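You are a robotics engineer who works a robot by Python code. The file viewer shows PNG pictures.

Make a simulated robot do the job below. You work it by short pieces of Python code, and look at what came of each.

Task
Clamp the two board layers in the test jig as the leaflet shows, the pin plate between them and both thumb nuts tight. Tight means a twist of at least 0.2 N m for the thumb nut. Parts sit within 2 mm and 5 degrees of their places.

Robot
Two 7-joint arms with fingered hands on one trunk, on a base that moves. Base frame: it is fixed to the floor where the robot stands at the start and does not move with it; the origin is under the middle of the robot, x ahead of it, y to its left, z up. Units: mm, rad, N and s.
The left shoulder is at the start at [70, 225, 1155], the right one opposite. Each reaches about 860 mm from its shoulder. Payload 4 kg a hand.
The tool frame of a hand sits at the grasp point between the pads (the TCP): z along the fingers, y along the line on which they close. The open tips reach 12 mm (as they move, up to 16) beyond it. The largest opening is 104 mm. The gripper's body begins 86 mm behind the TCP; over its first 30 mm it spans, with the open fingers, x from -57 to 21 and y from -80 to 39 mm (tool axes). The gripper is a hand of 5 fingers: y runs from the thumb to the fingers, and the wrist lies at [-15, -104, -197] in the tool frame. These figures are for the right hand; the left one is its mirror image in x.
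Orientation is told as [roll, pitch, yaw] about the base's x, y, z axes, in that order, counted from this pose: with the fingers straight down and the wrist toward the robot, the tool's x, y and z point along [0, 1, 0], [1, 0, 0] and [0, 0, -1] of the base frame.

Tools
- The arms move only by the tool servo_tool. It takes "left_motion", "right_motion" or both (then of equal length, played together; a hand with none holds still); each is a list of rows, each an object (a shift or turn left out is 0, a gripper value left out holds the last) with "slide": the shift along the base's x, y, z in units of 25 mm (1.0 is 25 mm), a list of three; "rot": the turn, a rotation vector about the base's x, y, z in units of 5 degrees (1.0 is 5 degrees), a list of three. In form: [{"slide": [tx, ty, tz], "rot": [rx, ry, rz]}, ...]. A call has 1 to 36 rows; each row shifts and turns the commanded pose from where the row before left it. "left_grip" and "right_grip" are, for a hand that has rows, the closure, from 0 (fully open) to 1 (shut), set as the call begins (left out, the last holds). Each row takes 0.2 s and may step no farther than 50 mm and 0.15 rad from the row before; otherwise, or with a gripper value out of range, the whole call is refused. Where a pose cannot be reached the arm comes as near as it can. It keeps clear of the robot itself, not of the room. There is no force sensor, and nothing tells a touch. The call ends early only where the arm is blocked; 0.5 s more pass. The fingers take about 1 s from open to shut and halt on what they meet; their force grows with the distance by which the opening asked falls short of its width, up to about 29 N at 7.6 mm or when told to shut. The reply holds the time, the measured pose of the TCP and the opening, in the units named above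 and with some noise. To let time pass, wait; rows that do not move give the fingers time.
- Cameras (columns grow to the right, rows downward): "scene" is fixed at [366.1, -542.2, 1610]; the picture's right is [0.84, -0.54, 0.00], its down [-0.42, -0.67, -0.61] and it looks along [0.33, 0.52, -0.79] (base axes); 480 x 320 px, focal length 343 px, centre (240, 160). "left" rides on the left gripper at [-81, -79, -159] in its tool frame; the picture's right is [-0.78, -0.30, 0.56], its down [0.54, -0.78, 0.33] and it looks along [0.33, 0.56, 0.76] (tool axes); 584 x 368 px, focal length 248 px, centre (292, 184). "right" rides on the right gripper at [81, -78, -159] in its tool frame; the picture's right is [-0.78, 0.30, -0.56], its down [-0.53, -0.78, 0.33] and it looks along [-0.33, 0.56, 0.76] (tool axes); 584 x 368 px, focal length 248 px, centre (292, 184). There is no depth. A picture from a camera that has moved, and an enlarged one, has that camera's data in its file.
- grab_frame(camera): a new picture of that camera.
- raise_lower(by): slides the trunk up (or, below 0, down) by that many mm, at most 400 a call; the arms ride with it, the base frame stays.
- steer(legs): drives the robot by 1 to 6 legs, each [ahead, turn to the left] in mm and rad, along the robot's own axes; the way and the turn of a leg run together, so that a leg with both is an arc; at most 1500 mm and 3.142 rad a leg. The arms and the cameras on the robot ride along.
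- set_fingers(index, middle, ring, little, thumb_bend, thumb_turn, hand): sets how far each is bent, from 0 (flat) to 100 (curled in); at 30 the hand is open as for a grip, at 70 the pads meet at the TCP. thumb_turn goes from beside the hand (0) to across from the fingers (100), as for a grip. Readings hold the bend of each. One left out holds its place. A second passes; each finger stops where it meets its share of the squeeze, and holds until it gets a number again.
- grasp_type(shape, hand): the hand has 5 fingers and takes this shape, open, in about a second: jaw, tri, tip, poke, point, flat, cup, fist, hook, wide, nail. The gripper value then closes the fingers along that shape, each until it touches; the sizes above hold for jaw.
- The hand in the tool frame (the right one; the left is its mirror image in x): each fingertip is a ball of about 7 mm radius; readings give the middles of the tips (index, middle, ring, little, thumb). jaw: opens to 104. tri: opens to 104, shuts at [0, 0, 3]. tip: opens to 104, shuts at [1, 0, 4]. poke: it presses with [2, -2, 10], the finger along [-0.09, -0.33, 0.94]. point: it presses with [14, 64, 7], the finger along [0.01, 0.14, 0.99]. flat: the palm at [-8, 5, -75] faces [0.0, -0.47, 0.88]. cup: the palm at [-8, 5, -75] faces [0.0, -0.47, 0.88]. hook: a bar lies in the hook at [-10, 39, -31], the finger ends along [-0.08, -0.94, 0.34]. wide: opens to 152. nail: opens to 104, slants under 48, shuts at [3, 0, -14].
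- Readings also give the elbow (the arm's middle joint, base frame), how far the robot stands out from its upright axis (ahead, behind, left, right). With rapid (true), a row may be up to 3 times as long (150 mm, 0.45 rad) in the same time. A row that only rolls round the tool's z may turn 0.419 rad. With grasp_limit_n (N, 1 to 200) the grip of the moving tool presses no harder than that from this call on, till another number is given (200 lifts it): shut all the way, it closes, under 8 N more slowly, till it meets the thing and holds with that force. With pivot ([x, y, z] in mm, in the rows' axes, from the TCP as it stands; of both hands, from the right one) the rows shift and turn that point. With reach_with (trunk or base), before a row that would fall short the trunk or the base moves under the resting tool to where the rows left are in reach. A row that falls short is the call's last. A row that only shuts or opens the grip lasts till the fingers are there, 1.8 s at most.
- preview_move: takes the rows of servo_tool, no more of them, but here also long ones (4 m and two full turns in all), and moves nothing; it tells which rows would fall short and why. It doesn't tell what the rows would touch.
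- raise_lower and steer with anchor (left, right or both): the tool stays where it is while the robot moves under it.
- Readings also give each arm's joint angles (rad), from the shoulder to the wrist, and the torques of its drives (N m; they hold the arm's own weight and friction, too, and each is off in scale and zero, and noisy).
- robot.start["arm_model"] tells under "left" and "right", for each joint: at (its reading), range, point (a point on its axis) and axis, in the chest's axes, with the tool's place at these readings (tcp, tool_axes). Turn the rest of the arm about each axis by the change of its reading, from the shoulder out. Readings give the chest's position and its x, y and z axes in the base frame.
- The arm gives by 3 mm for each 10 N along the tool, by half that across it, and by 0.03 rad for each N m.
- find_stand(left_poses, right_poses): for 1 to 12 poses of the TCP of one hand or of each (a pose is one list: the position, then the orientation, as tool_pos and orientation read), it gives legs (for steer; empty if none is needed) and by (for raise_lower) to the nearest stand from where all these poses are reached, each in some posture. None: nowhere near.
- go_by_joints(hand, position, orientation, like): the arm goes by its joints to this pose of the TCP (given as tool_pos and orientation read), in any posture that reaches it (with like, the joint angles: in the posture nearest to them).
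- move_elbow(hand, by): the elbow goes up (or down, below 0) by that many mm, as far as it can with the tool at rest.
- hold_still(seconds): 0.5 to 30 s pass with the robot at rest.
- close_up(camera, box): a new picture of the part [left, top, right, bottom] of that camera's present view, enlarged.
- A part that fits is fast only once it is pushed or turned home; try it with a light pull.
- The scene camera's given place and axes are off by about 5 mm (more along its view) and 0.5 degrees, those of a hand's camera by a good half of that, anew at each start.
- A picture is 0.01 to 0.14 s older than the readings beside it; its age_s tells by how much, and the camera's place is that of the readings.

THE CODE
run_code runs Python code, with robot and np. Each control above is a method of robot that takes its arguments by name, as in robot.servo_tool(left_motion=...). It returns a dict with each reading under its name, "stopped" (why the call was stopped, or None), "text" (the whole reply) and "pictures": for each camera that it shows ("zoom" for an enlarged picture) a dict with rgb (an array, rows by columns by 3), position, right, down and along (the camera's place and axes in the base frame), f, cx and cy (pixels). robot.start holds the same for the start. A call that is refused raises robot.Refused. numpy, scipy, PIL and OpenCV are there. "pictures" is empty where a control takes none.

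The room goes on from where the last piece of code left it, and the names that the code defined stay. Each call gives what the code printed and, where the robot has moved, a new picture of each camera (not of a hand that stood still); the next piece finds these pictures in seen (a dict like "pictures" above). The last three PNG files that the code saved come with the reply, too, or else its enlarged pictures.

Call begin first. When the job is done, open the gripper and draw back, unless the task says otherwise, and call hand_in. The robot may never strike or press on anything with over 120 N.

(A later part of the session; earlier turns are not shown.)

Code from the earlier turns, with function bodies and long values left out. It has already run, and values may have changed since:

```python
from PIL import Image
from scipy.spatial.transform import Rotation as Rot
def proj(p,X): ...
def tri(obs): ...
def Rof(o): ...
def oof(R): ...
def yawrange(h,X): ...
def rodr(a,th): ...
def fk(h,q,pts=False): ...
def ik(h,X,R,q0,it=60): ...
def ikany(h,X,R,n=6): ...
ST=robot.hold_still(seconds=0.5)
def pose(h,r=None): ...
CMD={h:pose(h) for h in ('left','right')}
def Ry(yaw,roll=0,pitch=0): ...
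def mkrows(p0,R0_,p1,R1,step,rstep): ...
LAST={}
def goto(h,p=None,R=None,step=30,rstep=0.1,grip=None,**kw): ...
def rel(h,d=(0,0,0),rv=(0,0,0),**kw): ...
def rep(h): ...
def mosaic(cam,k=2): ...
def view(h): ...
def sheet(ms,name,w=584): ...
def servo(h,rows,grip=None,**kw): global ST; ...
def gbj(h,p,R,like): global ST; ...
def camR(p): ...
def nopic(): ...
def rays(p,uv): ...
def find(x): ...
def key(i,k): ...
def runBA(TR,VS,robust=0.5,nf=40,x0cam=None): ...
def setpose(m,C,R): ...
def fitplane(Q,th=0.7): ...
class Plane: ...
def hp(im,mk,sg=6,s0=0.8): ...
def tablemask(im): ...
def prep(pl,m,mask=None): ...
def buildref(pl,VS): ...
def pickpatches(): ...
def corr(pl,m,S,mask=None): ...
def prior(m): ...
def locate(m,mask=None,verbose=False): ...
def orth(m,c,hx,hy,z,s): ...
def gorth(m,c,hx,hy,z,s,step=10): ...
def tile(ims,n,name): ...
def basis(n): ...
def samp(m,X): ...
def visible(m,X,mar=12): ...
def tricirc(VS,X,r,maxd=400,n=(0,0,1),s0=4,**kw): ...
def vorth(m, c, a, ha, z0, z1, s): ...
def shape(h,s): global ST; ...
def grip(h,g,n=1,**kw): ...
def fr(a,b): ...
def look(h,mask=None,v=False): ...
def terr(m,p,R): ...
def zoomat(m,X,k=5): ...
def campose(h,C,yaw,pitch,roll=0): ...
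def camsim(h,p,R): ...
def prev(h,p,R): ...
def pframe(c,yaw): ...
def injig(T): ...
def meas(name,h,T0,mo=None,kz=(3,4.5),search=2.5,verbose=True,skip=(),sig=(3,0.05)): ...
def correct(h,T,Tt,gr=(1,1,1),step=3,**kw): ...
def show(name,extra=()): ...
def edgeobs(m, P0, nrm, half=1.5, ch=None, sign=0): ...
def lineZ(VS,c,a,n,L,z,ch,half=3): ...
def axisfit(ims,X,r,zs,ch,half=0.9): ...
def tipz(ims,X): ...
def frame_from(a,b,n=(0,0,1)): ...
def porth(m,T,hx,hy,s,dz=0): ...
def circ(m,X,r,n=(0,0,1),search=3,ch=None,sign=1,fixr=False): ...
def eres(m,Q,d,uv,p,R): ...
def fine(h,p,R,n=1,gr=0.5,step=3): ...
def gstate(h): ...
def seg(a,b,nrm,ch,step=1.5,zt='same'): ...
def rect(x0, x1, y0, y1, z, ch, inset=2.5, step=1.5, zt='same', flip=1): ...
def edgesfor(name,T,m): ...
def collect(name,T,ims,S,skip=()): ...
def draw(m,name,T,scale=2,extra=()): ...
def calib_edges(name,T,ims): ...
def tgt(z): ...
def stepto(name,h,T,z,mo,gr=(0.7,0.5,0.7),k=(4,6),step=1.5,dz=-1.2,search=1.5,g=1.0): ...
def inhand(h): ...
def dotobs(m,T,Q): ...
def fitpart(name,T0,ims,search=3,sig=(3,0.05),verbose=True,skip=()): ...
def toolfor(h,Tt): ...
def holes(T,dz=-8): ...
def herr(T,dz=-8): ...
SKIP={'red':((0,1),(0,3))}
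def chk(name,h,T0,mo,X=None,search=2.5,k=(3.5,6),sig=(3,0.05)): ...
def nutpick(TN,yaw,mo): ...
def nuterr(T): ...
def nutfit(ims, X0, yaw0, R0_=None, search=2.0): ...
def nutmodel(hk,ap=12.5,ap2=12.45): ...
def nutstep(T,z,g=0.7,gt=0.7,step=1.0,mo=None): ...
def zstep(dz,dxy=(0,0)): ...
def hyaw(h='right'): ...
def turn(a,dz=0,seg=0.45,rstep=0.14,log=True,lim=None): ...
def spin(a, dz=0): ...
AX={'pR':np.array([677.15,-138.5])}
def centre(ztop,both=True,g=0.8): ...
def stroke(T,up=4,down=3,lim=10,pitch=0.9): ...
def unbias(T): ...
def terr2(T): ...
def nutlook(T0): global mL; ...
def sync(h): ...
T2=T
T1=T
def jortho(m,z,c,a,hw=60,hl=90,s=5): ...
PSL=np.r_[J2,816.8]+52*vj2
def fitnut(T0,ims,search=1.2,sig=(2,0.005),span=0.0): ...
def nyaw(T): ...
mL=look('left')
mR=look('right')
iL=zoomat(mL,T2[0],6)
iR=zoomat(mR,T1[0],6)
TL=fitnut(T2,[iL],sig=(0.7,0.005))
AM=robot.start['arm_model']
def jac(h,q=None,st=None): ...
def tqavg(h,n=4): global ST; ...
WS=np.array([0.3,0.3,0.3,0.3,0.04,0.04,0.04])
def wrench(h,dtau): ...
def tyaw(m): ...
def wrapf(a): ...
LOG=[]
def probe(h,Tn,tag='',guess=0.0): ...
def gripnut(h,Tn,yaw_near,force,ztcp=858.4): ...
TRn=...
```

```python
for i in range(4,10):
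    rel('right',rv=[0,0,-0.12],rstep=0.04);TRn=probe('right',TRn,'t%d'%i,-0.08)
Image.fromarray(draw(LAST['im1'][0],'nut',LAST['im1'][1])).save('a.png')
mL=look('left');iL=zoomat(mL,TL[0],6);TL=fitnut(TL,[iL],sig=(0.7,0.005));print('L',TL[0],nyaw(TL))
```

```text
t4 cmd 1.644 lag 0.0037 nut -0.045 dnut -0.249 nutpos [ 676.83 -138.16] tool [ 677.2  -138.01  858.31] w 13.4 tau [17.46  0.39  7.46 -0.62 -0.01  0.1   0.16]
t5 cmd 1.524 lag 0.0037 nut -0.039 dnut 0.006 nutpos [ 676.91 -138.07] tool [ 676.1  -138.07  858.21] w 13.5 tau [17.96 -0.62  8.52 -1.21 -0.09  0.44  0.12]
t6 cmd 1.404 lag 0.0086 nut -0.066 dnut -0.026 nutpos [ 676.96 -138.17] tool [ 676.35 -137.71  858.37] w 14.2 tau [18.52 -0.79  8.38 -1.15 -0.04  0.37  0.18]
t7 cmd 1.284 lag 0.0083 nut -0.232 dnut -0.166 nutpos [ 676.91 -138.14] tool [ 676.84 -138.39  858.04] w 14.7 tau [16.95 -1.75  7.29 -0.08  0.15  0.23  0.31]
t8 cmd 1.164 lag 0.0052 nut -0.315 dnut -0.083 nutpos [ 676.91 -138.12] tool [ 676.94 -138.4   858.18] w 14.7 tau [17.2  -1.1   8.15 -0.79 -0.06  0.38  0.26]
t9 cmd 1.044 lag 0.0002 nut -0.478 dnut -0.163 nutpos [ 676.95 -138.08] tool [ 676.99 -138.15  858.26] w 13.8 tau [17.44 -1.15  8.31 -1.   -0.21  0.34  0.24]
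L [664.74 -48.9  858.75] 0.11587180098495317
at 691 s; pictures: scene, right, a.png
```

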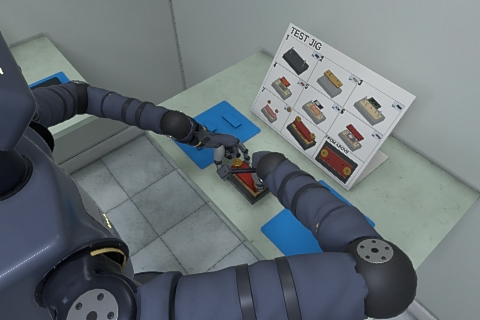

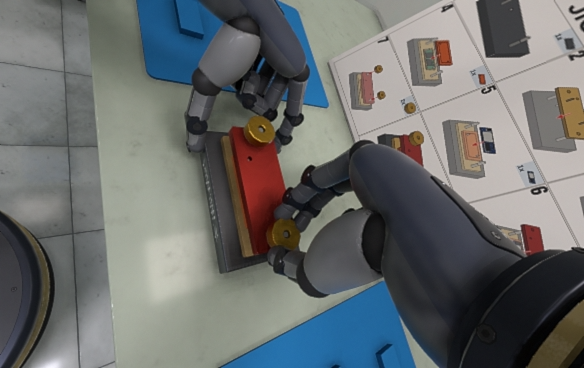

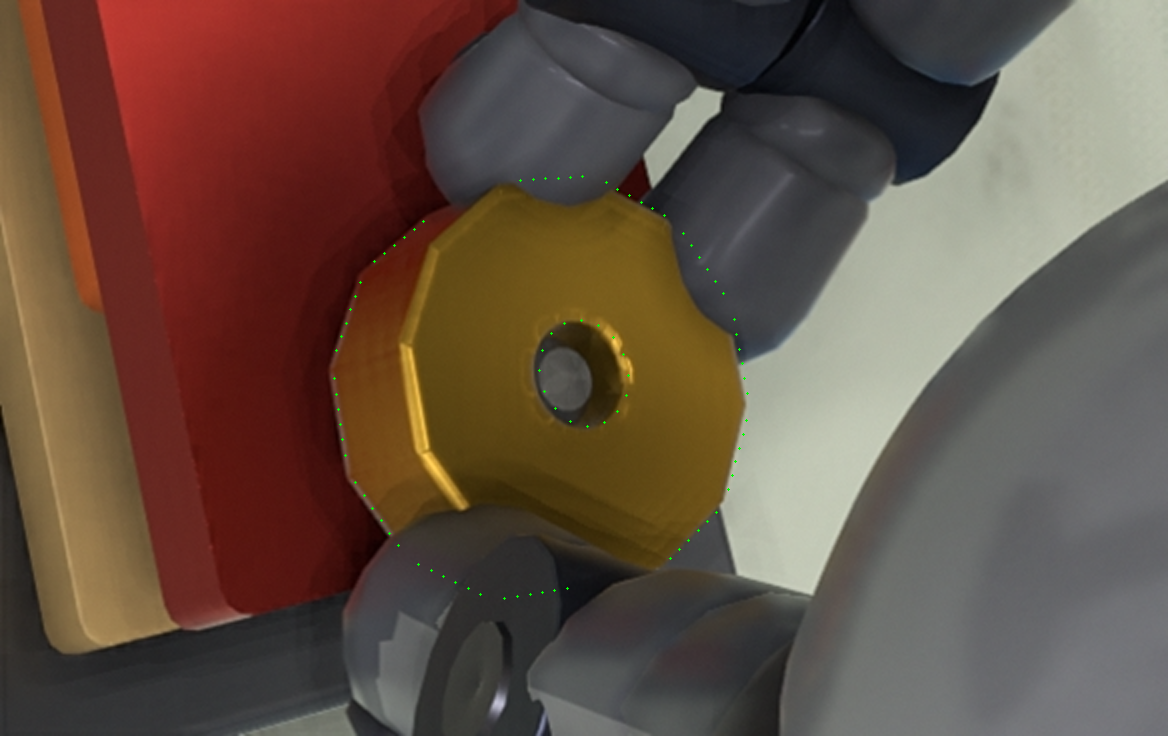

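```python
SG=np.array([0.005,0.005,0.15])
def probe(h,Tn,tag='',guess=0.0):
    m=look(h);im=zoomat(m,Tn[0],6)
    y0=nyaw(Tn);T0=(Tn[0],Rot.from_euler('z',y0+guess).as_matrix())
    Tq=fitnut(T0,[im],sig=(0.5,SG),span=0.087,search=0.9)
    LAST['im1']=(im,Tq)
    Tq=(np.r_[Tq[0][:2],Tn[0][2]],Tq[1])
    tau=tqavg(h,3)
    d=dict(tag=tag,cy=hyaw(h),ty=tyaw(m),ny=nyaw(Tq),tau=tau,J=jac(h)[0],p=Tq[0],tool=m['T'][0],w=ST[h+'_width'],tips=np.array(ST[h+'_fingertips']),im=im)
    LOG.append(d)
    print('%s cmd %.3f lag %.4f nut %.3f dnut %.3f nutpos %s tool %s w %.1f tau %s'%(tag,d['cy'],d['ty']-d['cy'],d['ny'],(d['ny']-y0+np.pi)%(2*np.pi)-np.pi,Tq[0][:2],m['T'][0],d['w'],tau))
    return Tq
TRn=probe('right',TRn,'held')
grip('right',0.66);TRn=probe('right',TRn,'rel')
print('wrench held-released',wrench('right',LOG[-2]['tau']-LOG[-1]['tau'])[0])
spin(1.05)
TRn=gripnut('right',TRn,2.15,20)
for i in range(4):
    rel('right',rv=[0,0,-0.12],rstep=0.04);TRn=probe('right',TRn,'t%d'%i,-0.08)
Image.fromarray(draw(LAST['im1'][0],'nut',LAST['im1'][1])).save('a.png')
```

```text
held cmd 1.044 lag 0.0029 nut -0.443 dnut 0.035 nutpos [ 676.98 -138.09] tool [ 677.07 -138.13  858.24] w 14.3 tau [17.4  -0.77  8.59 -1.02 -0.24  0.38  0.26]
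rel cmd 1.044 lag 0.0004 nut -0.463 dnut -0.020 nutpos [ 676.86 -138.15] tool [ 677.21 -138.19  857.99] w 33.4 tau [17.87 -0.88  8.69 -0.96 -0.25  0.38  0.17]
wrench held-released [ 0.31  0.6  -1.13  0.05 -0.02 -0.11]
centring [0.65 0.76 0.11]
open cmd 2.155 lag 0.0004 nut -0.466 dnut -0.003 nutpos [ 676.72 -138.21] tool [ 676.68 -138.16  857.88] w 33.4 tau [20.27 -0.1   9.03 -0.61  0.35  0.13  0.18]
shut cmd 2.155 lag 0.0016 nut -0.485 dnut -0.020 nutpos [ 676.75 -137.97] tool [ 676.37 -138.53  857.49] w 14.1 tau [21.63 -0.48 10.66 -1.12  0.31  0.54  0.09]
t0 cmd 2.035 lag 0.0029 nut -0.481 dnut 0.004 nutpos [ 676.78 -138.13] tool [ 676.05 -138.93  857.55] w 14.2 tau [21.83  0.15 10.89 -1.56  0.15  0.67  0.09]
t1 cmd 1.915 lag 0.0115 nut -0.509 dnut -0.027 nutpos [ 676.81 -138.22] tool [ 675.76 -138.88  857.55] w 13.3 tau [21.78 -0.77 11.16 -1.33  0.22  0.7   0.18]
t2 cmd 1.795 lag 0.0061 nut -0.723 dnut -0.214 nutpos [ 676.74 -138.2 ] tool [ 676.22 -138.46  857.62] w 13.2 tau [21.45  0.8  10.79 -1.56  0.03  0.57  0.18]
t3 cmd 1.675 lag 0.0097 nut -0.795 dnut -0.072 nutpos [ 676.9  -137.96] tool [ 676.11 -138.25  857.52] w 13.2 tau [20.34  0.05 10.38 -1.52 -0.03  0.79  0.17]
at 713 s; pictures: scene, right, a.png
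```

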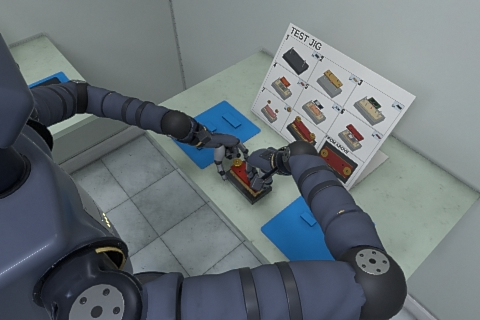

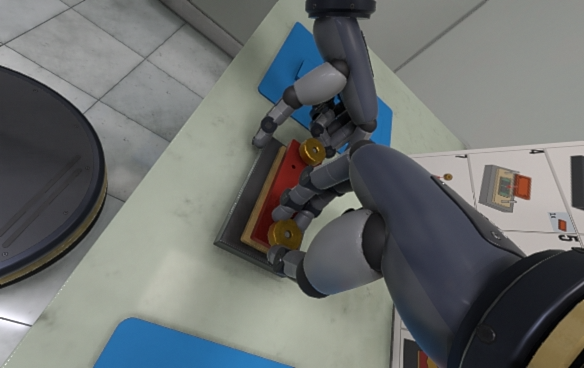

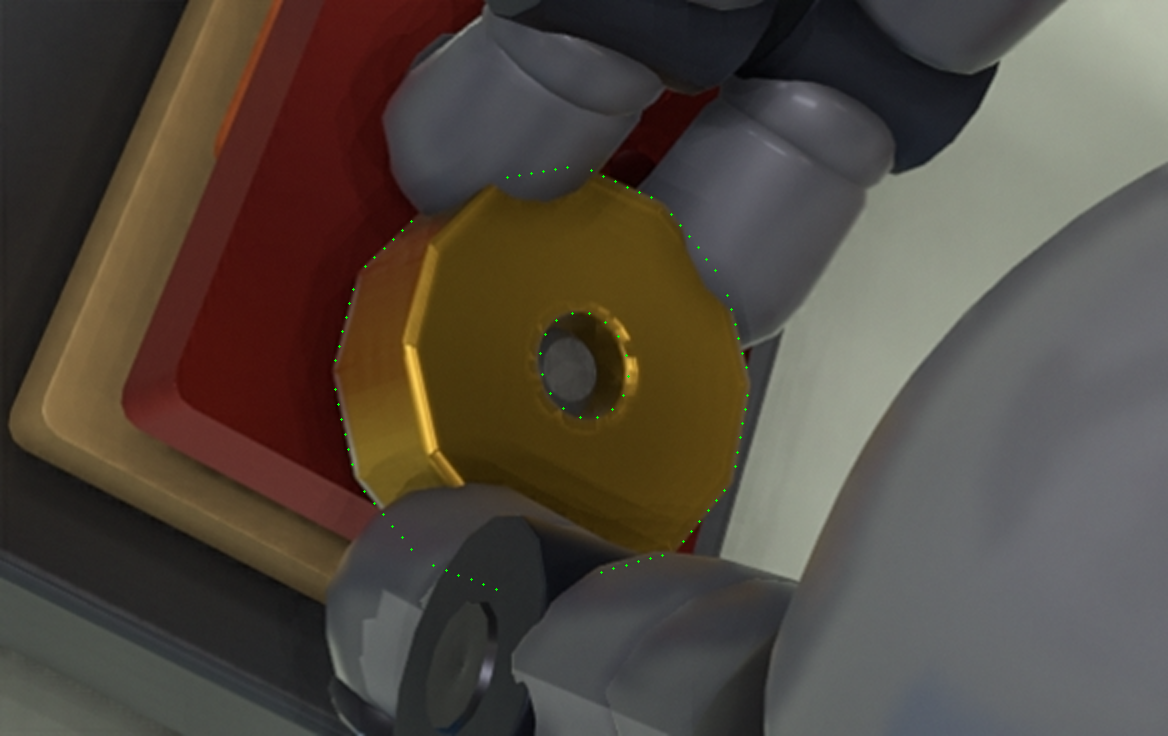

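```python
from scipy.ndimage import map_coordinates, gaussian_filter1d
def nutang(im,c,hy,h='right',dbg=False):
    # yaw (mod 30 deg) of the knob from its two free outlines
    rgb=np.asarray(im['rgb']).astype(float);v=im['position']-c;pc=np.arctan2(v[1],v[0])
    sg=1 if h=='right' else -1
    secs=[(pc+sg*np.radians(np.arange(-14,62,1.0)),-9.3),(pc+np.pi+sg*np.radians(np.arange(10,58,1.0)),-0.3)]
    rs=np.arange(12.0,14.6,0.04);obs=[]
    for ph,z in secs:
        X=np.stack([c[0]+np.outer(np.cos(ph),rs),c[1]+np.outer(np.sin(ph),rs),np.full((len(ph),len(rs)),c[2]+z)],-1)
        uv=proj(im,X.reshape(-1,3))-0.5
        P=np.stack([map_coordinates(rgb[...,k],[uv[:,1],uv[:,0]],order=1).reshape(len(ph),len(rs)) for k in range(3)],-1)
        P=np.log(P+12)
        G=np.linalg.norm(gaussian_filter1d(P,2.0,axis=1,order=1),axis=2);G=G/(G.max(1,keepdims=True)+1e-3)
        obs.append((ph,G,z))
    ys=np.arange(-np.pi/12,np.pi/12,0.005);sc=np.zeros(len(ys));best=[]
    for ph,G,z in obs:
        s=np.zeros(len(ys));t=(ph-ph.mean())
        for i,y in enumerate(ys):
            r0=13.0/np.cos(wrapf(ph-y))
            r=r0[None,None,:]+np.arange(-0.6,0.61,0.04)[:,None,None]+np.arange(-0.6,0.61,0.1)[None,:,None]*t[None,None,:]
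            k=np.clip(np.round((r-rs[0])/0.04).astype(int),0,len(rs)-1)
            s[i]=G[np.arange(len(ph))[None,None,:],k].sum(2).max()
        sc+=s;best.append(ys[np.argmax(gaussian_filter1d(s,3,mode='wrap'))])
    y=ys[np.argmax(gaussian_filter1d(sc,3,mode='wrap'))]
    return (y,best) if dbg else y
for d in LOG:
    if 'im' in d:
        y,b=nutang(d['im'],np.r_[AX['pR'],858.4],d['ty'],dbg=True);print(d['tag'],'hand %.3f'%d['ty'],'fit %.3f'%wrapf(d['ny']),'new %.3f'%y,np.array(b),'rel to hand %.3f'%wrapf(y-d['ty']))
```

```text
held hand 1.046 fit 0.080 new 0.068 [0.06 0.09] rel to hand 0.069
rel hand 1.044 fit 0.061 new 0.058 [0.05 0.08] rel to hand 0.062
open hand 2.155 fit 0.058 new 0.053 [0.05 0.05] rel to hand -0.008
shut hand 2.157 fit 0.038 new 0.058 [0.05 0.09] rel to hand -0.004
t0 hand 2.038 fit 0.042 new 0.043 [0.05 0.04] rel to hand 0.100
t1 hand 1.927 fit 0.015 new 0.023 [0.02 0.03] rel to hand 0.191
t2 hand 1.801 fit -0.199 new -0.187 [-0.2  -0.12] rel to hand 0.106
t3 hand 1.685 fit 0.252 new 0.243 [ 0.23 -0.24] rel to hand 0.129
at 713 s; pictures: none, as the robot has not moved
```

```python
def probe(h,Tn,tag='',guess=0.0,n=3):
    m=look(h);im=zoomat(m,Tn[0],6)
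    y0=nyaw(Tn);T0=(Tn[0],Rot.from_euler('z',y0+guess).as_matrix())
    Tq=fitnut(T0,[im],sig=(0.5,SG),span=0.087,search=0.9)
    ya,b=nutang(im,Tq[0],tyaw(m),h,dbg=True);y=y0+guess+wrapf(ya-y0-guess)
    Tq=(Tq[0],Rot.from_euler('z',y).as_matrix());LAST['im1']=(im,Tq)
    Tq=(np.r_[Tq[0][:2],Tn[0][2]],Tq[1])
    tau=tqavg(h,n)
    d=dict(tag=tag,cy=hyaw(h),ty=tyaw(m),ny=y,tau=tau,J=jac(h)[0],p=Tq[0],tool=m['T'][0],w=ST[h+'_width'],tips=np.array(ST[h+'_fingertips']),im=im)
    LOG.append(d)
    print('%s cmd %.3f lag %.4f nut %.3f dnut %.3f (%.2f) pos %s tool %s w %.1f tipx %s tau %s'%(tag,d['cy'],d['ty']-d['cy'],y,y-y0,wrapf(b[0]-b[1]),Tq[0][:2],m['T'][0],d['w'],d['tips'][[0,1,4],0],tau))
    return Tq
TRn=(np.r_[AX['pR'],858.4],TRn[1])
for i in range(4,10):
    rel('right',rv=[0,0,-0.12],rstep=0.04);TRn=probe('right',TRn,'t%d'%i,-0.08)
Image.fromarray(draw(LAST['im1'][0],'nut',LAST['im1'][1])).save('a.png')
ta=tqavg('right',8)
grip('right',0.66);TRn=probe('right',TRn,'rel',n=8)
print('wrench held-released',wrench('right',ta-LOG[-1]['tau'])[0])
Image.fromarray(draw(LAST['im1'][0],'nut',LAST['im1'][1])).save('b.png')
```

```text
t4 cmd 1.555 lag 0.0080 nut -0.894 dnut -0.099 (-0.04) pos [ 676.86 -138.05] tool [ 675.94 -138.35  857.45] w 13.2 tipx [ 9.2 -9.  -0.1] tau [20.26  1.14  9.57 -2.17 -0.26  0.61  0.14]
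t5 cmd 1.435 lag 0.0113 nut -1.009 dnut -0.115 (-0.04) pos [ 677.12 -137.87] tool [ 676.08 -138.03  857.42] w 13.2 tipx [ 9.2 -9.  -0.1] tau [20.05  0.11 10.05 -2.45 -0.28  0.9   0.16]
t6 cmd 1.315 lag 0.0092 nut -1.139 dnut -0.130 (-0.01) pos [ 676.99 -138.06] tool [ 675.96 -138.17  857.7 ] w 12.8 tipx [ 9.2 -9.  -0.1] tau [19.58 -0.67  9.45 -1.65 -0.09  0.59  0.26]
t7 cmd 1.195 lag 0.0057 nut -1.254 dnut -0.115 (0.01) pos [ 677.   -137.99] tool [ 675.97 -138.04  857.74] w 12.8 tipx [ 9.2 -9.  -0.1] tau [19.78  0.37  9.64 -2.25 -0.35  0.45  0.2 ]
t8 cmd 1.075 lag 0.0118 nut -1.323 dnut -0.069 (0.04) pos [ 677.17 -137.95] tool [ 675.55 -137.66  857.85] w 12.6 tipx [ 9.2 -9.  -1.1] tau [19.66  0.05 10.22 -2.15 -0.47  0.42  0.22]
t9 cmd 0.955 lag 0.0065 nut -1.498 dnut -0.175 (0.01) pos [ 677.22 -138.  ] tool [ 676.11 -137.9   857.78] w 13.3 tipx [ 9.5 -9.   0.8] tau [20.05  0.97 10.37 -2.07 -0.64  0.15  0.22]
rel cmd 0.955 lag 0.0021 nut -1.483 dnut 0.015 (-0.03) pos [ 676.86 -138.11] tool [ 677.03 -138.14  858.25] w 34.7 tipx [ 7.2 -8.4  0.3] tau [17.72 -0.81  8.78 -0.77 -0.3   0.33  0.18]
wrench held-released [ 1.79 -2.54  5.08  0.06  0.08 -0.05]
at 737 s; pictures: scene, right, a.png, b.png
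```

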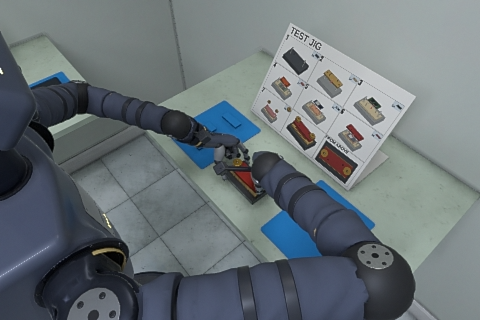

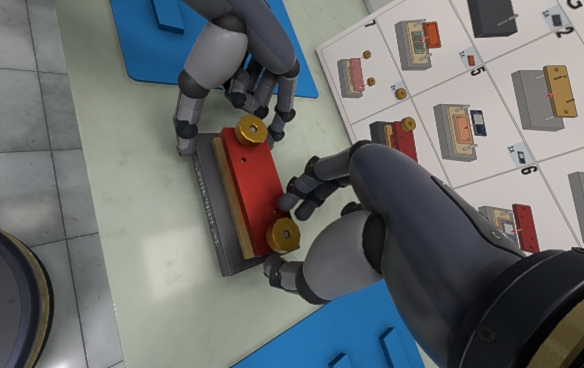

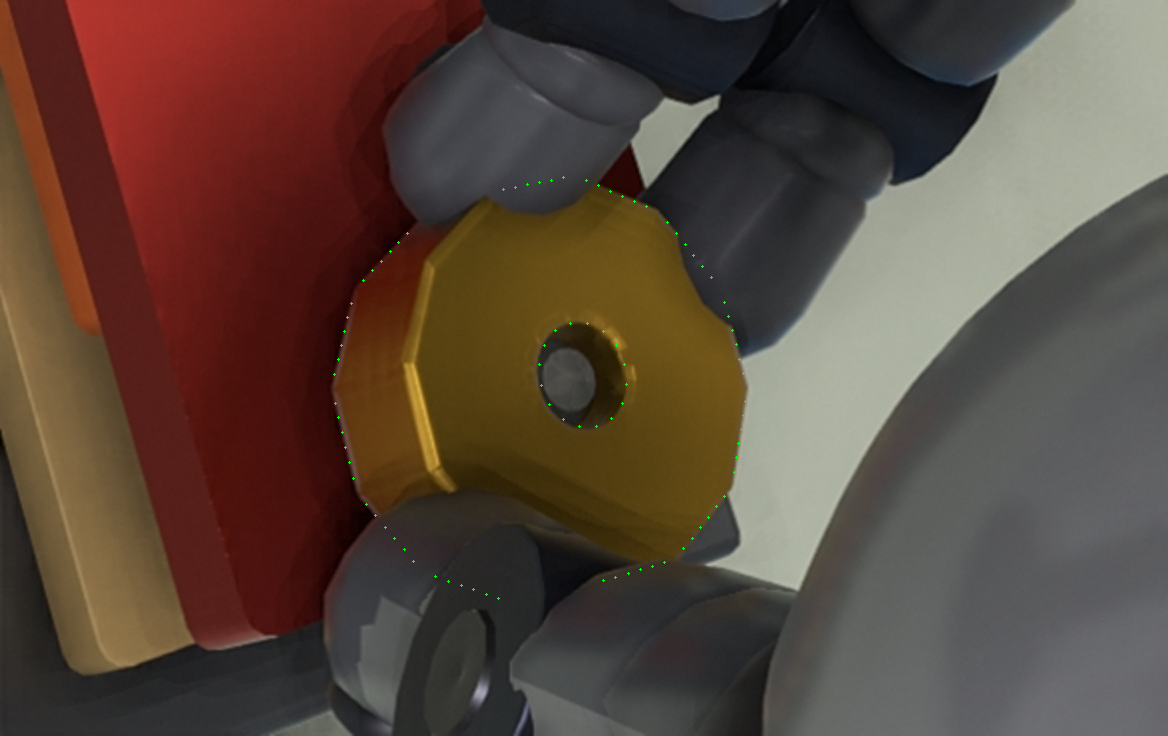

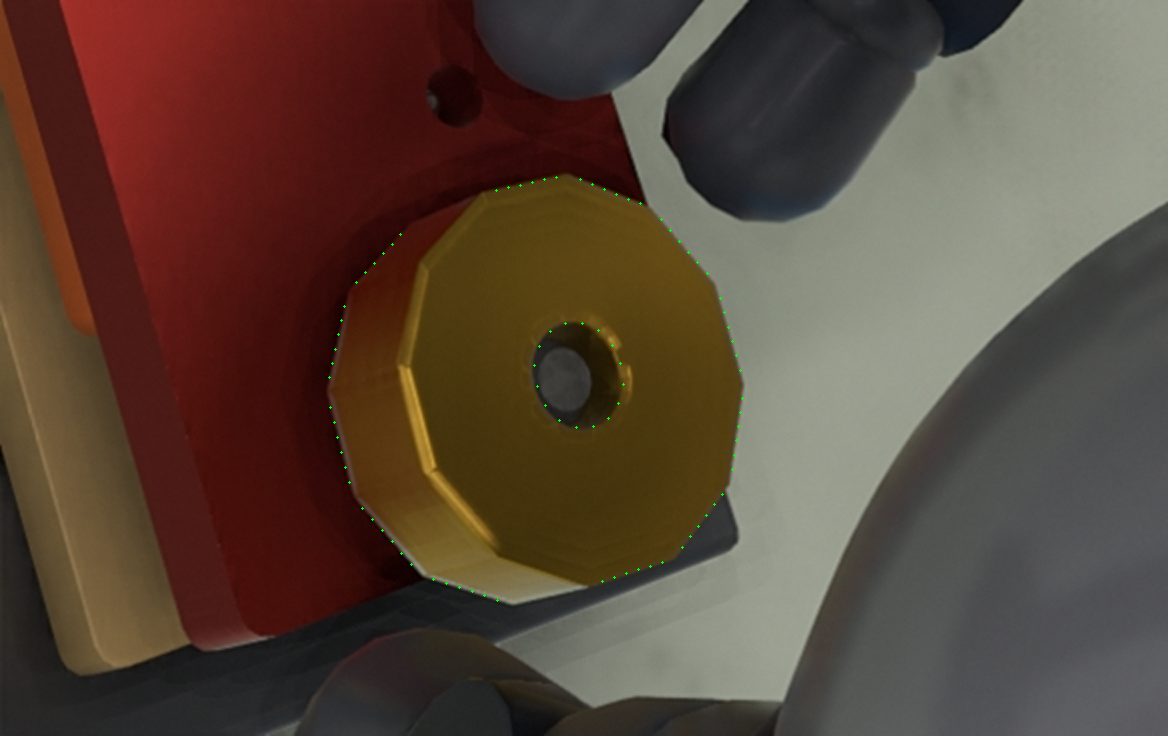

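```python
def stack(show_=True):
    global mL,mR
    mL=look('left');mR=look('right')
    c=np.r_[(AX['pL']+AX['pR'])/2,844.44];d=AX['pL']-AX['pR'];a=np.arctan2(d[1],d[0])-np.pi/2
    ims=[zoomat(mR,c,3),zoomat(mL,c,3)]
    Tr=fitpart('red',pframe(c,a),ims,search=1.0,sig=(2,0.03),verbose=False,skip=SKIP['red'])
    print('red',Tr[0],'rpy',Rot.from_matrix(Tr[1]).as_euler('xyz')*1000,'z at L/R',(Tr[0]+Tr[1]@[0,45,0])[2].round(2),(Tr[0]+Tr[1]@[0,-45,0])[2].round(2),LAST['q'])
    if show_:
        Image.fromarray(draw(ims[0],'red',Tr)).save('a.png');Image.fromarray(draw(ims[1],'red',Tr)).save('b.png')
    out=[]
    for nm,Tn in (('L',TL),('R',TRn)):
        Tq=fitnut(Tn,[zoomat(mR,Tn[0],6),zoomat(mL,Tn[0],6)],sig=(1,SG),search=0.9);print(nm,Tq[0],'yaw %.3f'%nyaw(Tq),LAST['q']);out.append(Tq)
    return Tr,out
Tr,out=stack()
```

```text
red [670.48 -93.89 844.25] rpy [  0.34   0.07 138.17] z at L/R 844.27 844.24 circ [(0, 2), (0, 3), (1, 2), (1, 3)] res [ 0.01 -0.02  0.01  0.03 -0.    0.03 -0.   -0.  ] edges 0 med 0.00 dots []
L [664.75 -48.91 858.63] yaw 0.113 circ [(0, 0), (1, 0)] res [ 0.16 -0.13 -0.06 -0.08] edges 142 med 0.04 dots []
R [ 676.91 -138.16  858.33] yaw -1.483 circ [(0, 0), (1, 0)] res [ 0.27 -0.03  0.03 -0.23] edges 143 med 0.03 dots []
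at 737 s; pictures: a.png, b.png
```

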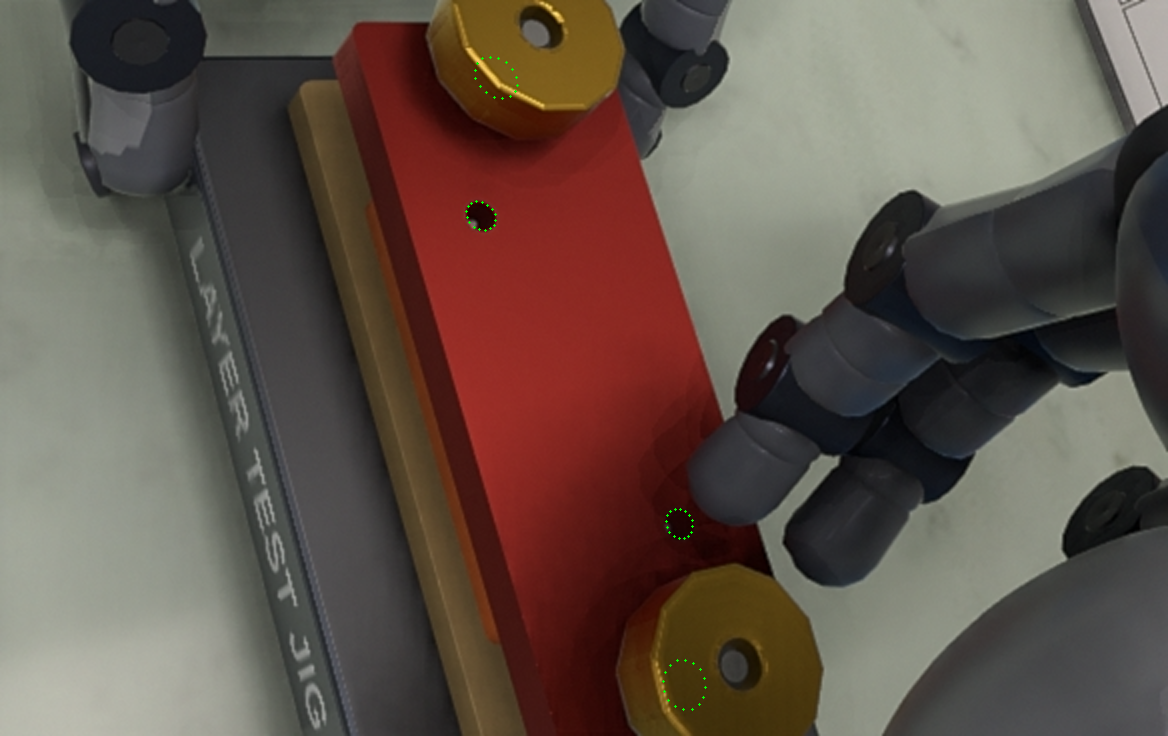

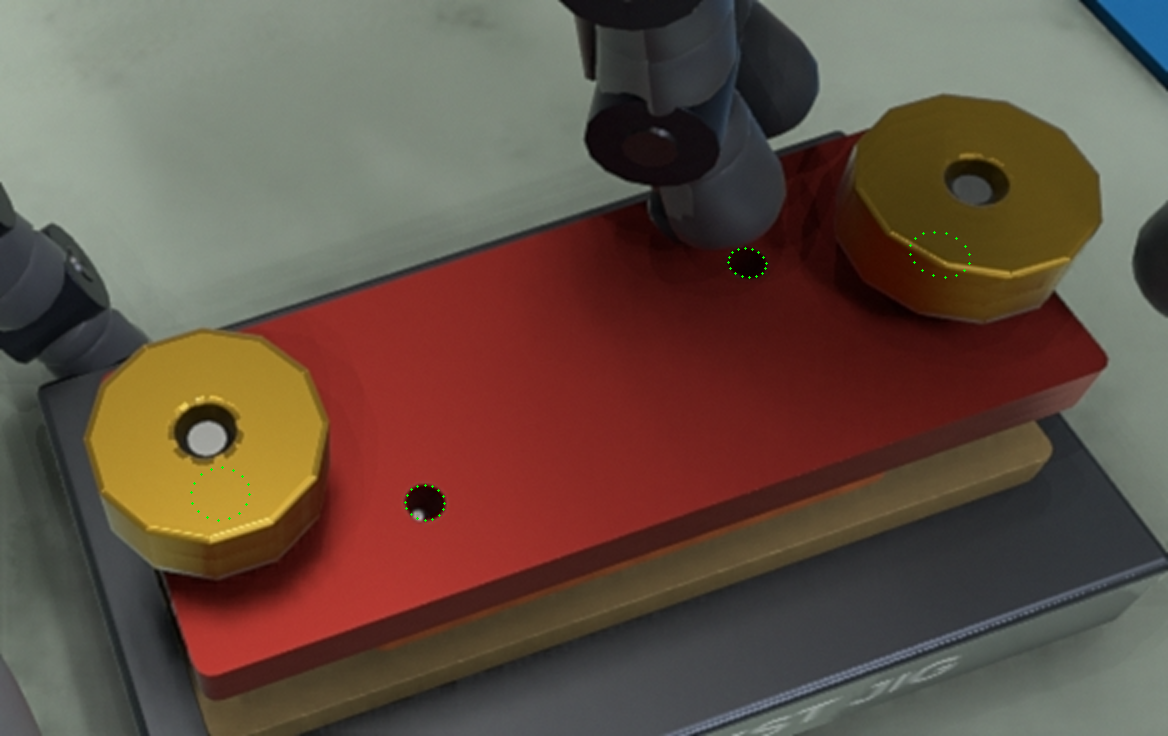

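```python
TRn=(out[1][0],out[1][1]);AX['pR']=TRn[0][:2].copy()
spin(1.1)
TRn=gripnut('right',TRn,2.15,20,ztcp=858.3)
for i in range(6):
    rel('right',rv=[0,0,-0.12],rstep=0.04);TRn=probe('right',TRn,'t%d'%i,-0.06)
Image.fromarray(draw(LAST['im1'][0],'nut',LAST['im1'][1])).save('a.png')
```

```text
centring [-0.39 -0.51  0.24]
open cmd 2.183 lag 0.0065 nut -1.483 dnut -0.000 (-0.01) pos [ 676.73 -138.09] tool [ 676.32 -138.34  857.67] w 34.7 tipx [ 7.2 -8.4  0.3] tau [20.22 -0.1   9.14 -0.46  0.36  0.14  0.17]
shut cmd 2.183 lag 0.0072 nut -1.483 dnut 0.000 (0.01) pos [ 676.81 -138.01] tool [ 676.57 -138.19  857.68] w 18.3 tipx [ 8.1 -9.4  0.2] tau [20.54  0.02  9.26 -0.64  0.32  0.14  0.19]
t0 cmd 2.063 lag 0.0052 nut -1.488 dnut -0.005 (0.01) pos [ 676.88 -138.08] tool [ 675.5  -138.9   857.74] w 16.9 tipx [ 7.9 -9.1 -0.2] tau [20.88 -0.11 10.15 -1.04  0.18  0.55  0.16]
t1 cmd 1.943 lag 0.0115 nut -1.493 dnut -0.005 (-0.05) pos [ 676.91 -138.06] tool [ 674.94 -138.77  857.88] w 16.8 tipx [10.1 -9.1 -1. ] tau [22.28  0.28 11.56 -1.87  0.03  0.9   0.11]
t2 cmd 1.823 lag 0.0058 nut -1.523 dnut -0.030 (-0.05) pos [ 676.92 -138.01] tool [ 675.35 -138.12  857.63] w 16.5 tipx [10.1 -6.1  0.1] tau [21.01  1.09 10.72 -1.86 -0.02  0.51  0.19]
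t3 cmd 1.703 lag 0.0114 nut -1.603 dnut -0.080 (-0.17) pos [ 676.97 -137.91] tool [ 676.45 -137.4   857.79] w 16.0 tipx [ 8.8 -3.6  1.7] tau [20.94  1.53 10.28 -1.5   0.01  0.45  0.25]
t4 cmd 1.583 lag 0.0073 nut -1.728 dnut -0.125 (-0.21) pos [ 676.92 -138.  ] tool [ 676.86 -137.38  857.82] w 15.2 tipx [10.5 -4.1  3.1] tau [19.14  1.11  8.64 -1.1   0.05  0.19  0.29]
t5 cmd 1.463 lag 0.0057 nut -1.866 dnut -0.139 (-0.06) pos [ 676.46 -138.25] tool [ 678.01 -139.94  858.  ] w 15.3 tipx [ 11.  -10.9   3.6] tau [18.75 -2.65  9.9   0.21  0.29  0.67  0.36]
at 760 s; pictures: scene, right, a.png
```

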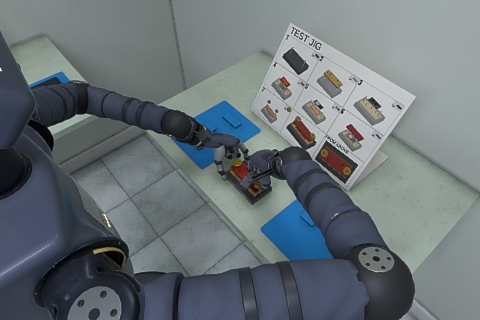

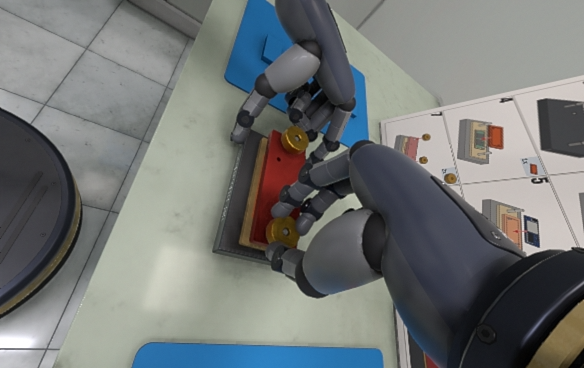

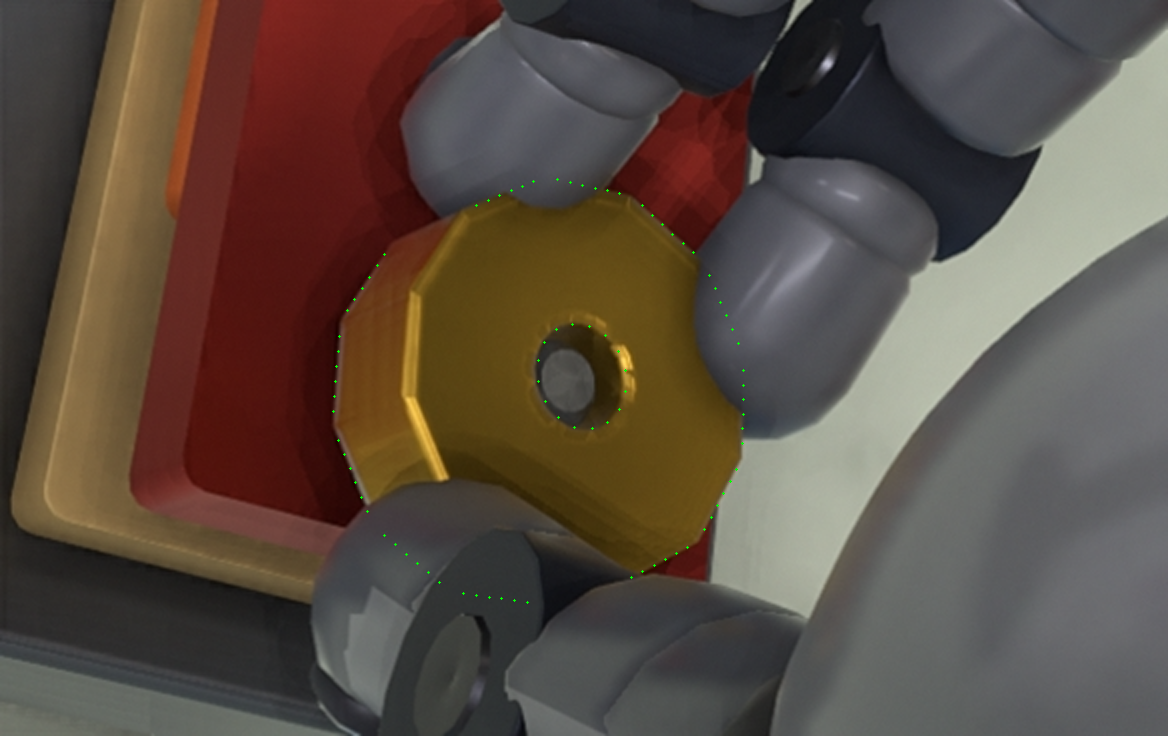

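```python
ta=tqavg('right',8);gstate('right')
grip('right',0.66);TRn=probe('right',TRn,'rel',n=8)
print('wrench held-released',wrench('right',ta-LOG[-1]['tau'])[0], ta-LOG[-1]['tau'])
Tr,out=stack()
```

```text
w 15.7 idx [10.3 14.   4.4] mid [-10.5  11.7   3.7] th [ -0.6 -17.5   2.4] [64.0, 68.0, 100.0, 100.0, 62.0, 100.0] tq [18.27, -2.45, 9.96, 0.06, 0.26, 0.63, 0.22]
rel cmd 1.463 lag 0.0061 nut -1.846 dnut 0.020 (-0.01) pos [ 676.34 -138.23] tool [ 676.27 -138.37  858.25] w 35.7 tipx [ 8.6 -8.5 -0.4] tau [18.52 -0.71  9.09 -0.88  0.02  0.47  0.18]
wrench held-released [-1.49  2.73  0.61 -0.25 -0.04  0.  ] [ 0.04 -1.79  0.9   0.96  0.23  0.18  0.08]
red [670.43 -93.87 844.29] rpy [ -0.83  -0.31 138.62] z at L/R 844.25 844.33 circ [(0, 2), (1, 2)] res [0.03 0.01 0.01 0.03] edges 0 med 0.00 dots []
L [664.75 -48.86 858.61] yaw 0.111 circ [(0, 0), (1, 0)] res [ 0.18 -0.12 -0.07 -0.03] edges 142 med 0.05 dots []
R [ 676.48 -138.23  858.31] yaw -1.842 circ [(0, 0), (1, 0)] res [ 0.27  0.02  0.05 -0.21] edges 144 med 0.04 dots []
at 770 s; pictures: scene, right, a.png, b.png
```

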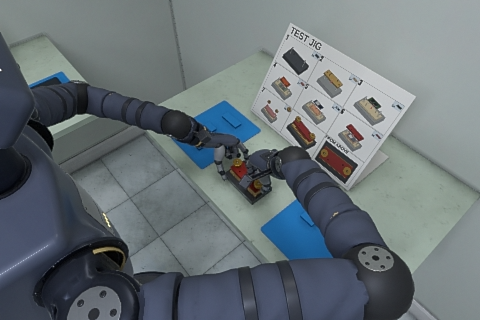

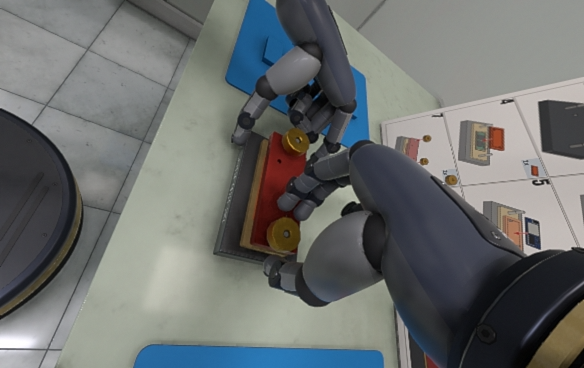

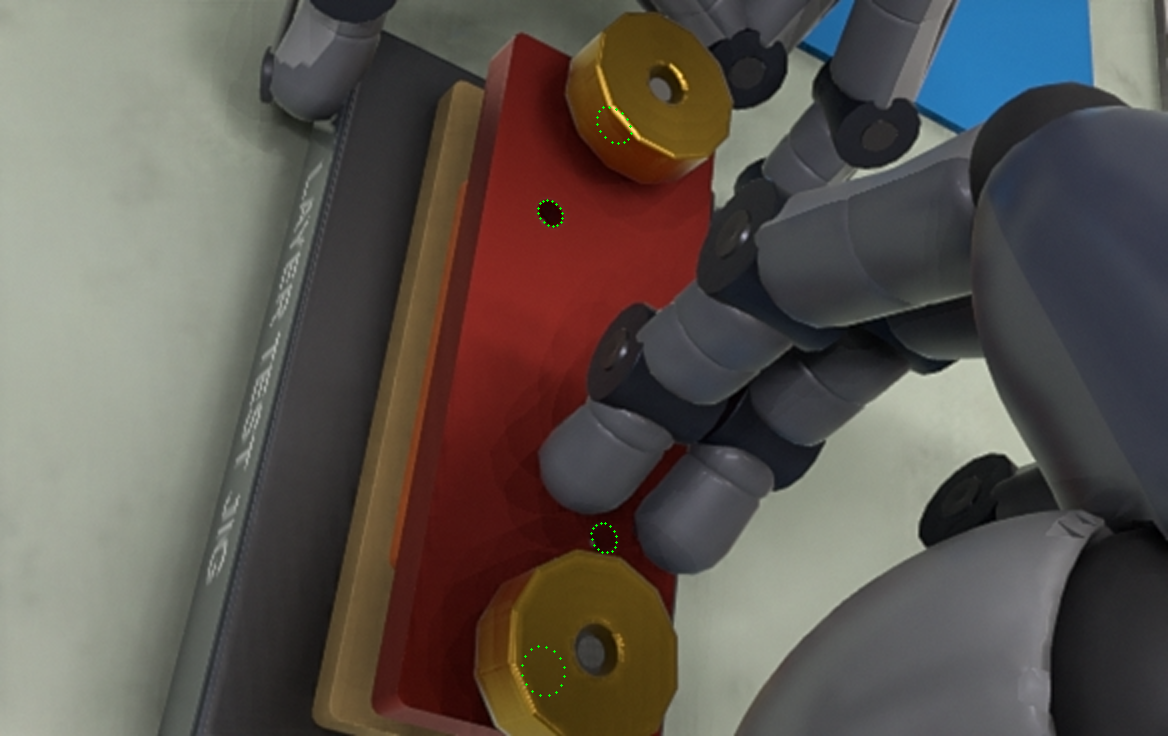

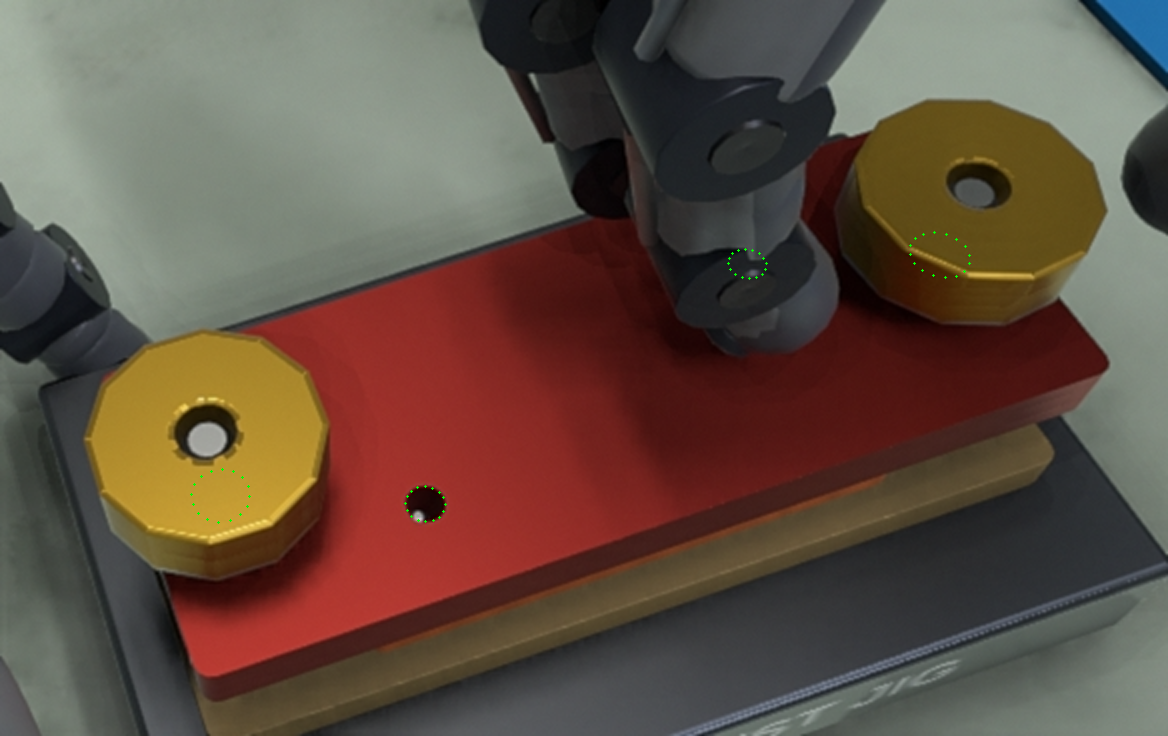

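```python
op=[d for d in LOG if d['tag'] in('open','rel')]
ys=np.array([d['cy'] for d in op]);ts=np.array([d['tau'] for d in op])
cf=np.polyfit(ys,ts,2);print(ts-np.array([np.polyval(cf,y) for y in ys]))
def wr(Jm,dt,ws=np.array([.2,.2,.2,.2,.025,.025,.02]),pri=np.array([20,20,20,0.4,0.4,2.0])):
    A=np.vstack([Jm/ws[:,None],np.diag(1/pri)]);w=np.linalg.lstsq(A,np.r_[dt/ws,np.zeros(6)],rcond=None)[0]
    return w,np.sqrt(np.diag(np.linalg.inv(A.T@A))),np.linalg.norm((Jm@w-dt)/ws)
for d in LOG:
    w,s,r=wr(d['J'],d['tau']-np.polyval(cf,d['cy']))
    # moment about the nut axis
    dp=(d['tool']-np.r_[d['p'][:2],d['tool'][2]])/1000
    print(d['tag'],'%.2f'%d['cy'],'nut %.2f'%d['ny'],'w %.1f'%d['w'],w,'res %.1f'%r)
print(s)
```

```text
[[-0.17  0.    0.02 -0.04 -0.    0.02 -0.  ]
 [ 0.02 -0.04 -0.1  -0.09 -0.01 -0.   -0.01]
 [ 0.16  0.01 -0.08 -0.04  0.   -0.03  0.  ]
 [ 0.    0.03  0.07  0.07  0.01 -0.    0.  ]
 [ 0.04 -0.02  0.05  0.08  0.    0.   -0.  ]
 [-0.06  0.01  0.04  0.02  0.    0.01  0.  ]]
open 2.24 nut 0.67 w 35.6 [ 0.11  0.07 -0.29  0.02  0.03  0.  ] res 0.5
shut 2.24 nut 0.67 w 14.0 [ 0.76  2.53  0.29 -0.32  0.15  0.17] res 0.6
t0 2.12 nut 0.61 w 14.5 [ 1.13  2.26  0.29 -0.33  0.11  0.13] res 0.5
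t1 2.00 nut 0.44 w 13.0 [ 0.56 -0.26  2.75 -0.04 -0.17 -0.07] res 2.2
t2 1.88 nut 0.28 w 13.0 [ 0.43  0.04  0.91 -0.1  -0.08 -0.05] res 1.1
t3 1.76 nut 0.20 w 12.9 [-0.26 -0.91  2.92 -0.04 -0.15 -0.1 ] res 2.8
t4 1.64 nut -0.05 w 13.4 [-1.87 -2.99 -2.84  0.49 -0.3  -0.22] res 0.6
t5 1.52 nut -0.04 w 13.5 [ 0.83  0.25 -2.18  0.08  0.03  0.04] res 0.4
t6 1.40 nut -0.07 w 14.2 [ 0.6   0.   -0.69 -0.05  0.09  0.02] res 2.4
t7 1.28 nut -0.23 w 14.7 [-1.69  1.12 -3.21 -0.06 -0.06 -0.17] res 3.9
t8 1.16 nut -0.31 w 14.7 [-0.09  0.66 -2.19  0.07  0.03 -0.07] res 0.9
t9 1.04 nut -0.48 w 13.8 [ 0.41  1.04 -1.59 -0.05  0.02 -0.08] res 1.1
held 1.04 nut -0.44 w 14.3 [ 0.23  0.35 -1.32  0.12 -0.07 -0.11] res 0.5
rel 1.04 nut -0.46 w 33.4 [ 0.29  0.13 -0.2  -0.01  0.04  0.02] res 0.5
open 2.16 nut -0.47 w 33.4 [ 0.15 -0.05  0.19 -0.03  0.03  0.02] res 0.7
shut 2.16 nut -0.49 w 14.1 [ 2.43  1.85  2.38 -0.26  0.09  0.18] res 1.3
t0 2.04 nut -0.48 w 14.2 [ 2.73  0.41  3.27 -0.13  0.01  0.07] res 1.3
t1 1.92 nut -0.51 w 13.3 [ 2.33  1.96  4.05 -0.5   0.06  0.11] res 1.0
t2 1.80 nut -0.72 w 13.2 [ 1.11 -2.13  4.54 -0.04 -0.2  -0.14] res 1.5
t3 1.68 nut -0.79 w 13.2 [ 1.19 -0.41  2.39 -0.01 -0.15 -0.14] res 1.4
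t4 1.56 nut -0.89 w 13.2 [ 1.8  -3.11  2.24  0.25 -0.13 -0.15] res 0.3
t5 1.44 nut -1.01 w 13.2 [ 3.19 -0.    1.64  0.02  0.06 -0.05] res 0.4
t6 1.32 nut -1.14 w 12.8 [ 1.47  0.52  1.81 -0.19  0.13 -0.07] res 1.9
t7 1.20 nut -1.25 w 12.8 [ 2.39 -1.58  2.7   0.09  0.12 -0.02] res 0.2
t8 1.08 nut -1.32 w 12.6 [ 2.46 -0.4   3.17 -0.07  0.14 -0.05] res 1.2
t9 0.96 nut -1.50 w 13.3 [ 1.83 -3.1   5.2   0.17  0.08 -0.05] res 1.7
rel 0.96 nut -1.48 w 34.7 [-0.23 -0.12  0.19  0.01 -0.03 -0.02] res 0.3
open 2.18 nut -1.48 w 34.7 [-0.26 -0.04  0.15  0.   -0.06 -0.02] res 0.1
shut 2.18 nut -1.48 w 18.3 [ 0.23 -0.11  0.61 -0.06 -0.03 -0.01] res 0.1
t0 2.06 nut -1.49 w 16.9 [ 1.15  0.57  1.54 -0.11 -0.13 -0.06] res 1.2
t1 1.94 nut -1.49 w 16.8 [ 3.26  0.33  4.5  -0.19 -0.07 -0.  ] res 2.0
t2 1.82 nut -1.52 w 16.5 [ 1.85 -2.34  3.63  0.01 -0.06 -0.12] res 3.1
t3 1.70 nut -1.60 w 16.0 [-0.15 -4.35  4.46  0.26 -0.32 -0.34] res 1.4
t4 1.58 nut -1.73 w 15.2 [-1.27 -4.36  1.34  0.37 -0.25 -0.33] res 0.5
t5 1.46 nut -1.87 w 15.3 [-2.08  4.35  0.92 -0.67 -0.23 -0.27] res 0.7
rel 1.46 nut -1.85 w 35.7 [-0.06 -0.   -0.04  0.01 -0.01 -0.01] res 0.3
[0.75 0.59 0.45 0.11 0.16 0.1 ]
at 770 s; pictures: none, as the robot has not moved
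```

```python
TRn=(out[1][0],out[1][1]);AX['pR']=TRn[0][:2].copy()
def showw(d):
    w,s,r=wr(d['J'],d['tau']-np.polyval(cf,d['cy']));print('      wrench',w,'res %.1f'%r)
TRn=gripnut('right',TRn,1.85,200,ztcp=858.3);showw(LOG[-2]);showw(LOG[-1])
for i in range(5):
    rel('right',rv=[0,0,-0.12],rstep=0.06);TRn=probe('right',TRn,'t%d'%i,-0.03);showw(LOG[-1])
Image.fromarray(draw(LAST['im1'][0],'nut',LAST['im1'][1])).save('a.png')
```

```text
centring [0.35 0.17 0.09]
open cmd 1.823 lag 0.0055 nut -1.841 dnut 0.001 (0.00) pos [ 676.36 -138.29] tool [ 676.71 -138.22  858.68] w 35.7 tipx [ 8.6 -8.5 -0.4] tau [19.28 -0.52  9.36 -0.64  0.23  0.3   0.18]
shut cmd 1.823 lag 0.0068 nut -1.846 dnut -0.005 (-0.20) pos [ 676.39 -138.26] tool [ 677.79 -137.3   858.21] w 11.9 tipx [ 6.8 -9.4 -1.8] tau [18.14 -0.91  8.43  0.59  0.62 -0.23  0.38]
      wrench [-0.34 -0.04  0.37 -0.06 -0.03  0.01] res 1.1
      wrench [-3.88 -0.83 -0.19 -0.06 -0.11 -0.14] res 0.5
t0 cmd 1.703 lag 0.0066 nut -1.871 dnut -0.025 (0.02) pos [ 675.1  -138.45] tool [ 678.3  -138.15  858.05] w 10.3 tipx [13.8 -9.9 -1.6] tau [17.61 -2.43  8.54  1.67  0.81 -0.13  0.42]
      wrench [-5.93  1.64 -0.19 -0.34 -0.29 -0.21] res 0.3
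t1 cmd 1.583 lag 0.0079 nut -1.961 dnut -0.090 (-0.06) pos [ 674.65 -138.56] tool [ 678.92 -139.06  857.47] w 9.5 tipx [ 6.6 -9.8  1.5] tau [16.59 -3.37  9.5   1.94  0.97  0.05  0.51]
      wrench [-5.57  4.18 -0.61 -0.56 -0.01 -0.11] res 4.2
t2 cmd 1.463 lag 0.0009 nut -1.881 dnut 0.080 (0.09) pos [ 674.09 -138.19] tool [ 681.19 -136.6   858.45] w 0.3 tipx [  8.2 -10.5   1. ] tau [15.38 -1.85  6.21  1.77  0.62 -0.4   0.38]
      wrench [-6.4  -0.83 -4.35  0.16 -0.24 -0.22] res 2.5
t3 cmd 1.343 lag 0.0059 nut -1.846 dnut 0.035 (-0.16) pos [ 674.1  -138.27] tool [ 681.13 -137.91  859.3 ] w 0.3 tipx [  8.2 -10.5   1. ] tau [15.19 -2.75  6.3   1.9   0.59 -0.12  0.37]
      wrench [-5.79  1.26 -4.99 -0.05 -0.14 -0.15] res 3.9
t4 cmd 1.223 lag 0.0072 nut -2.056 dnut -0.210 (-0.12) pos [ 675.16 -137.6 ] tool [ 680.36 -138.51  859.23] w 0.3 tipx [  8.2 -10.5   1. ] tau [14.94 -3.28  6.61  2.18  0.57  0.3   0.38]
      wrench [-6.11  2.55 -5.2  -0.1  -0.24 -0.21] res 4.0
at 789 s; pictures: scene, right, a.png
```

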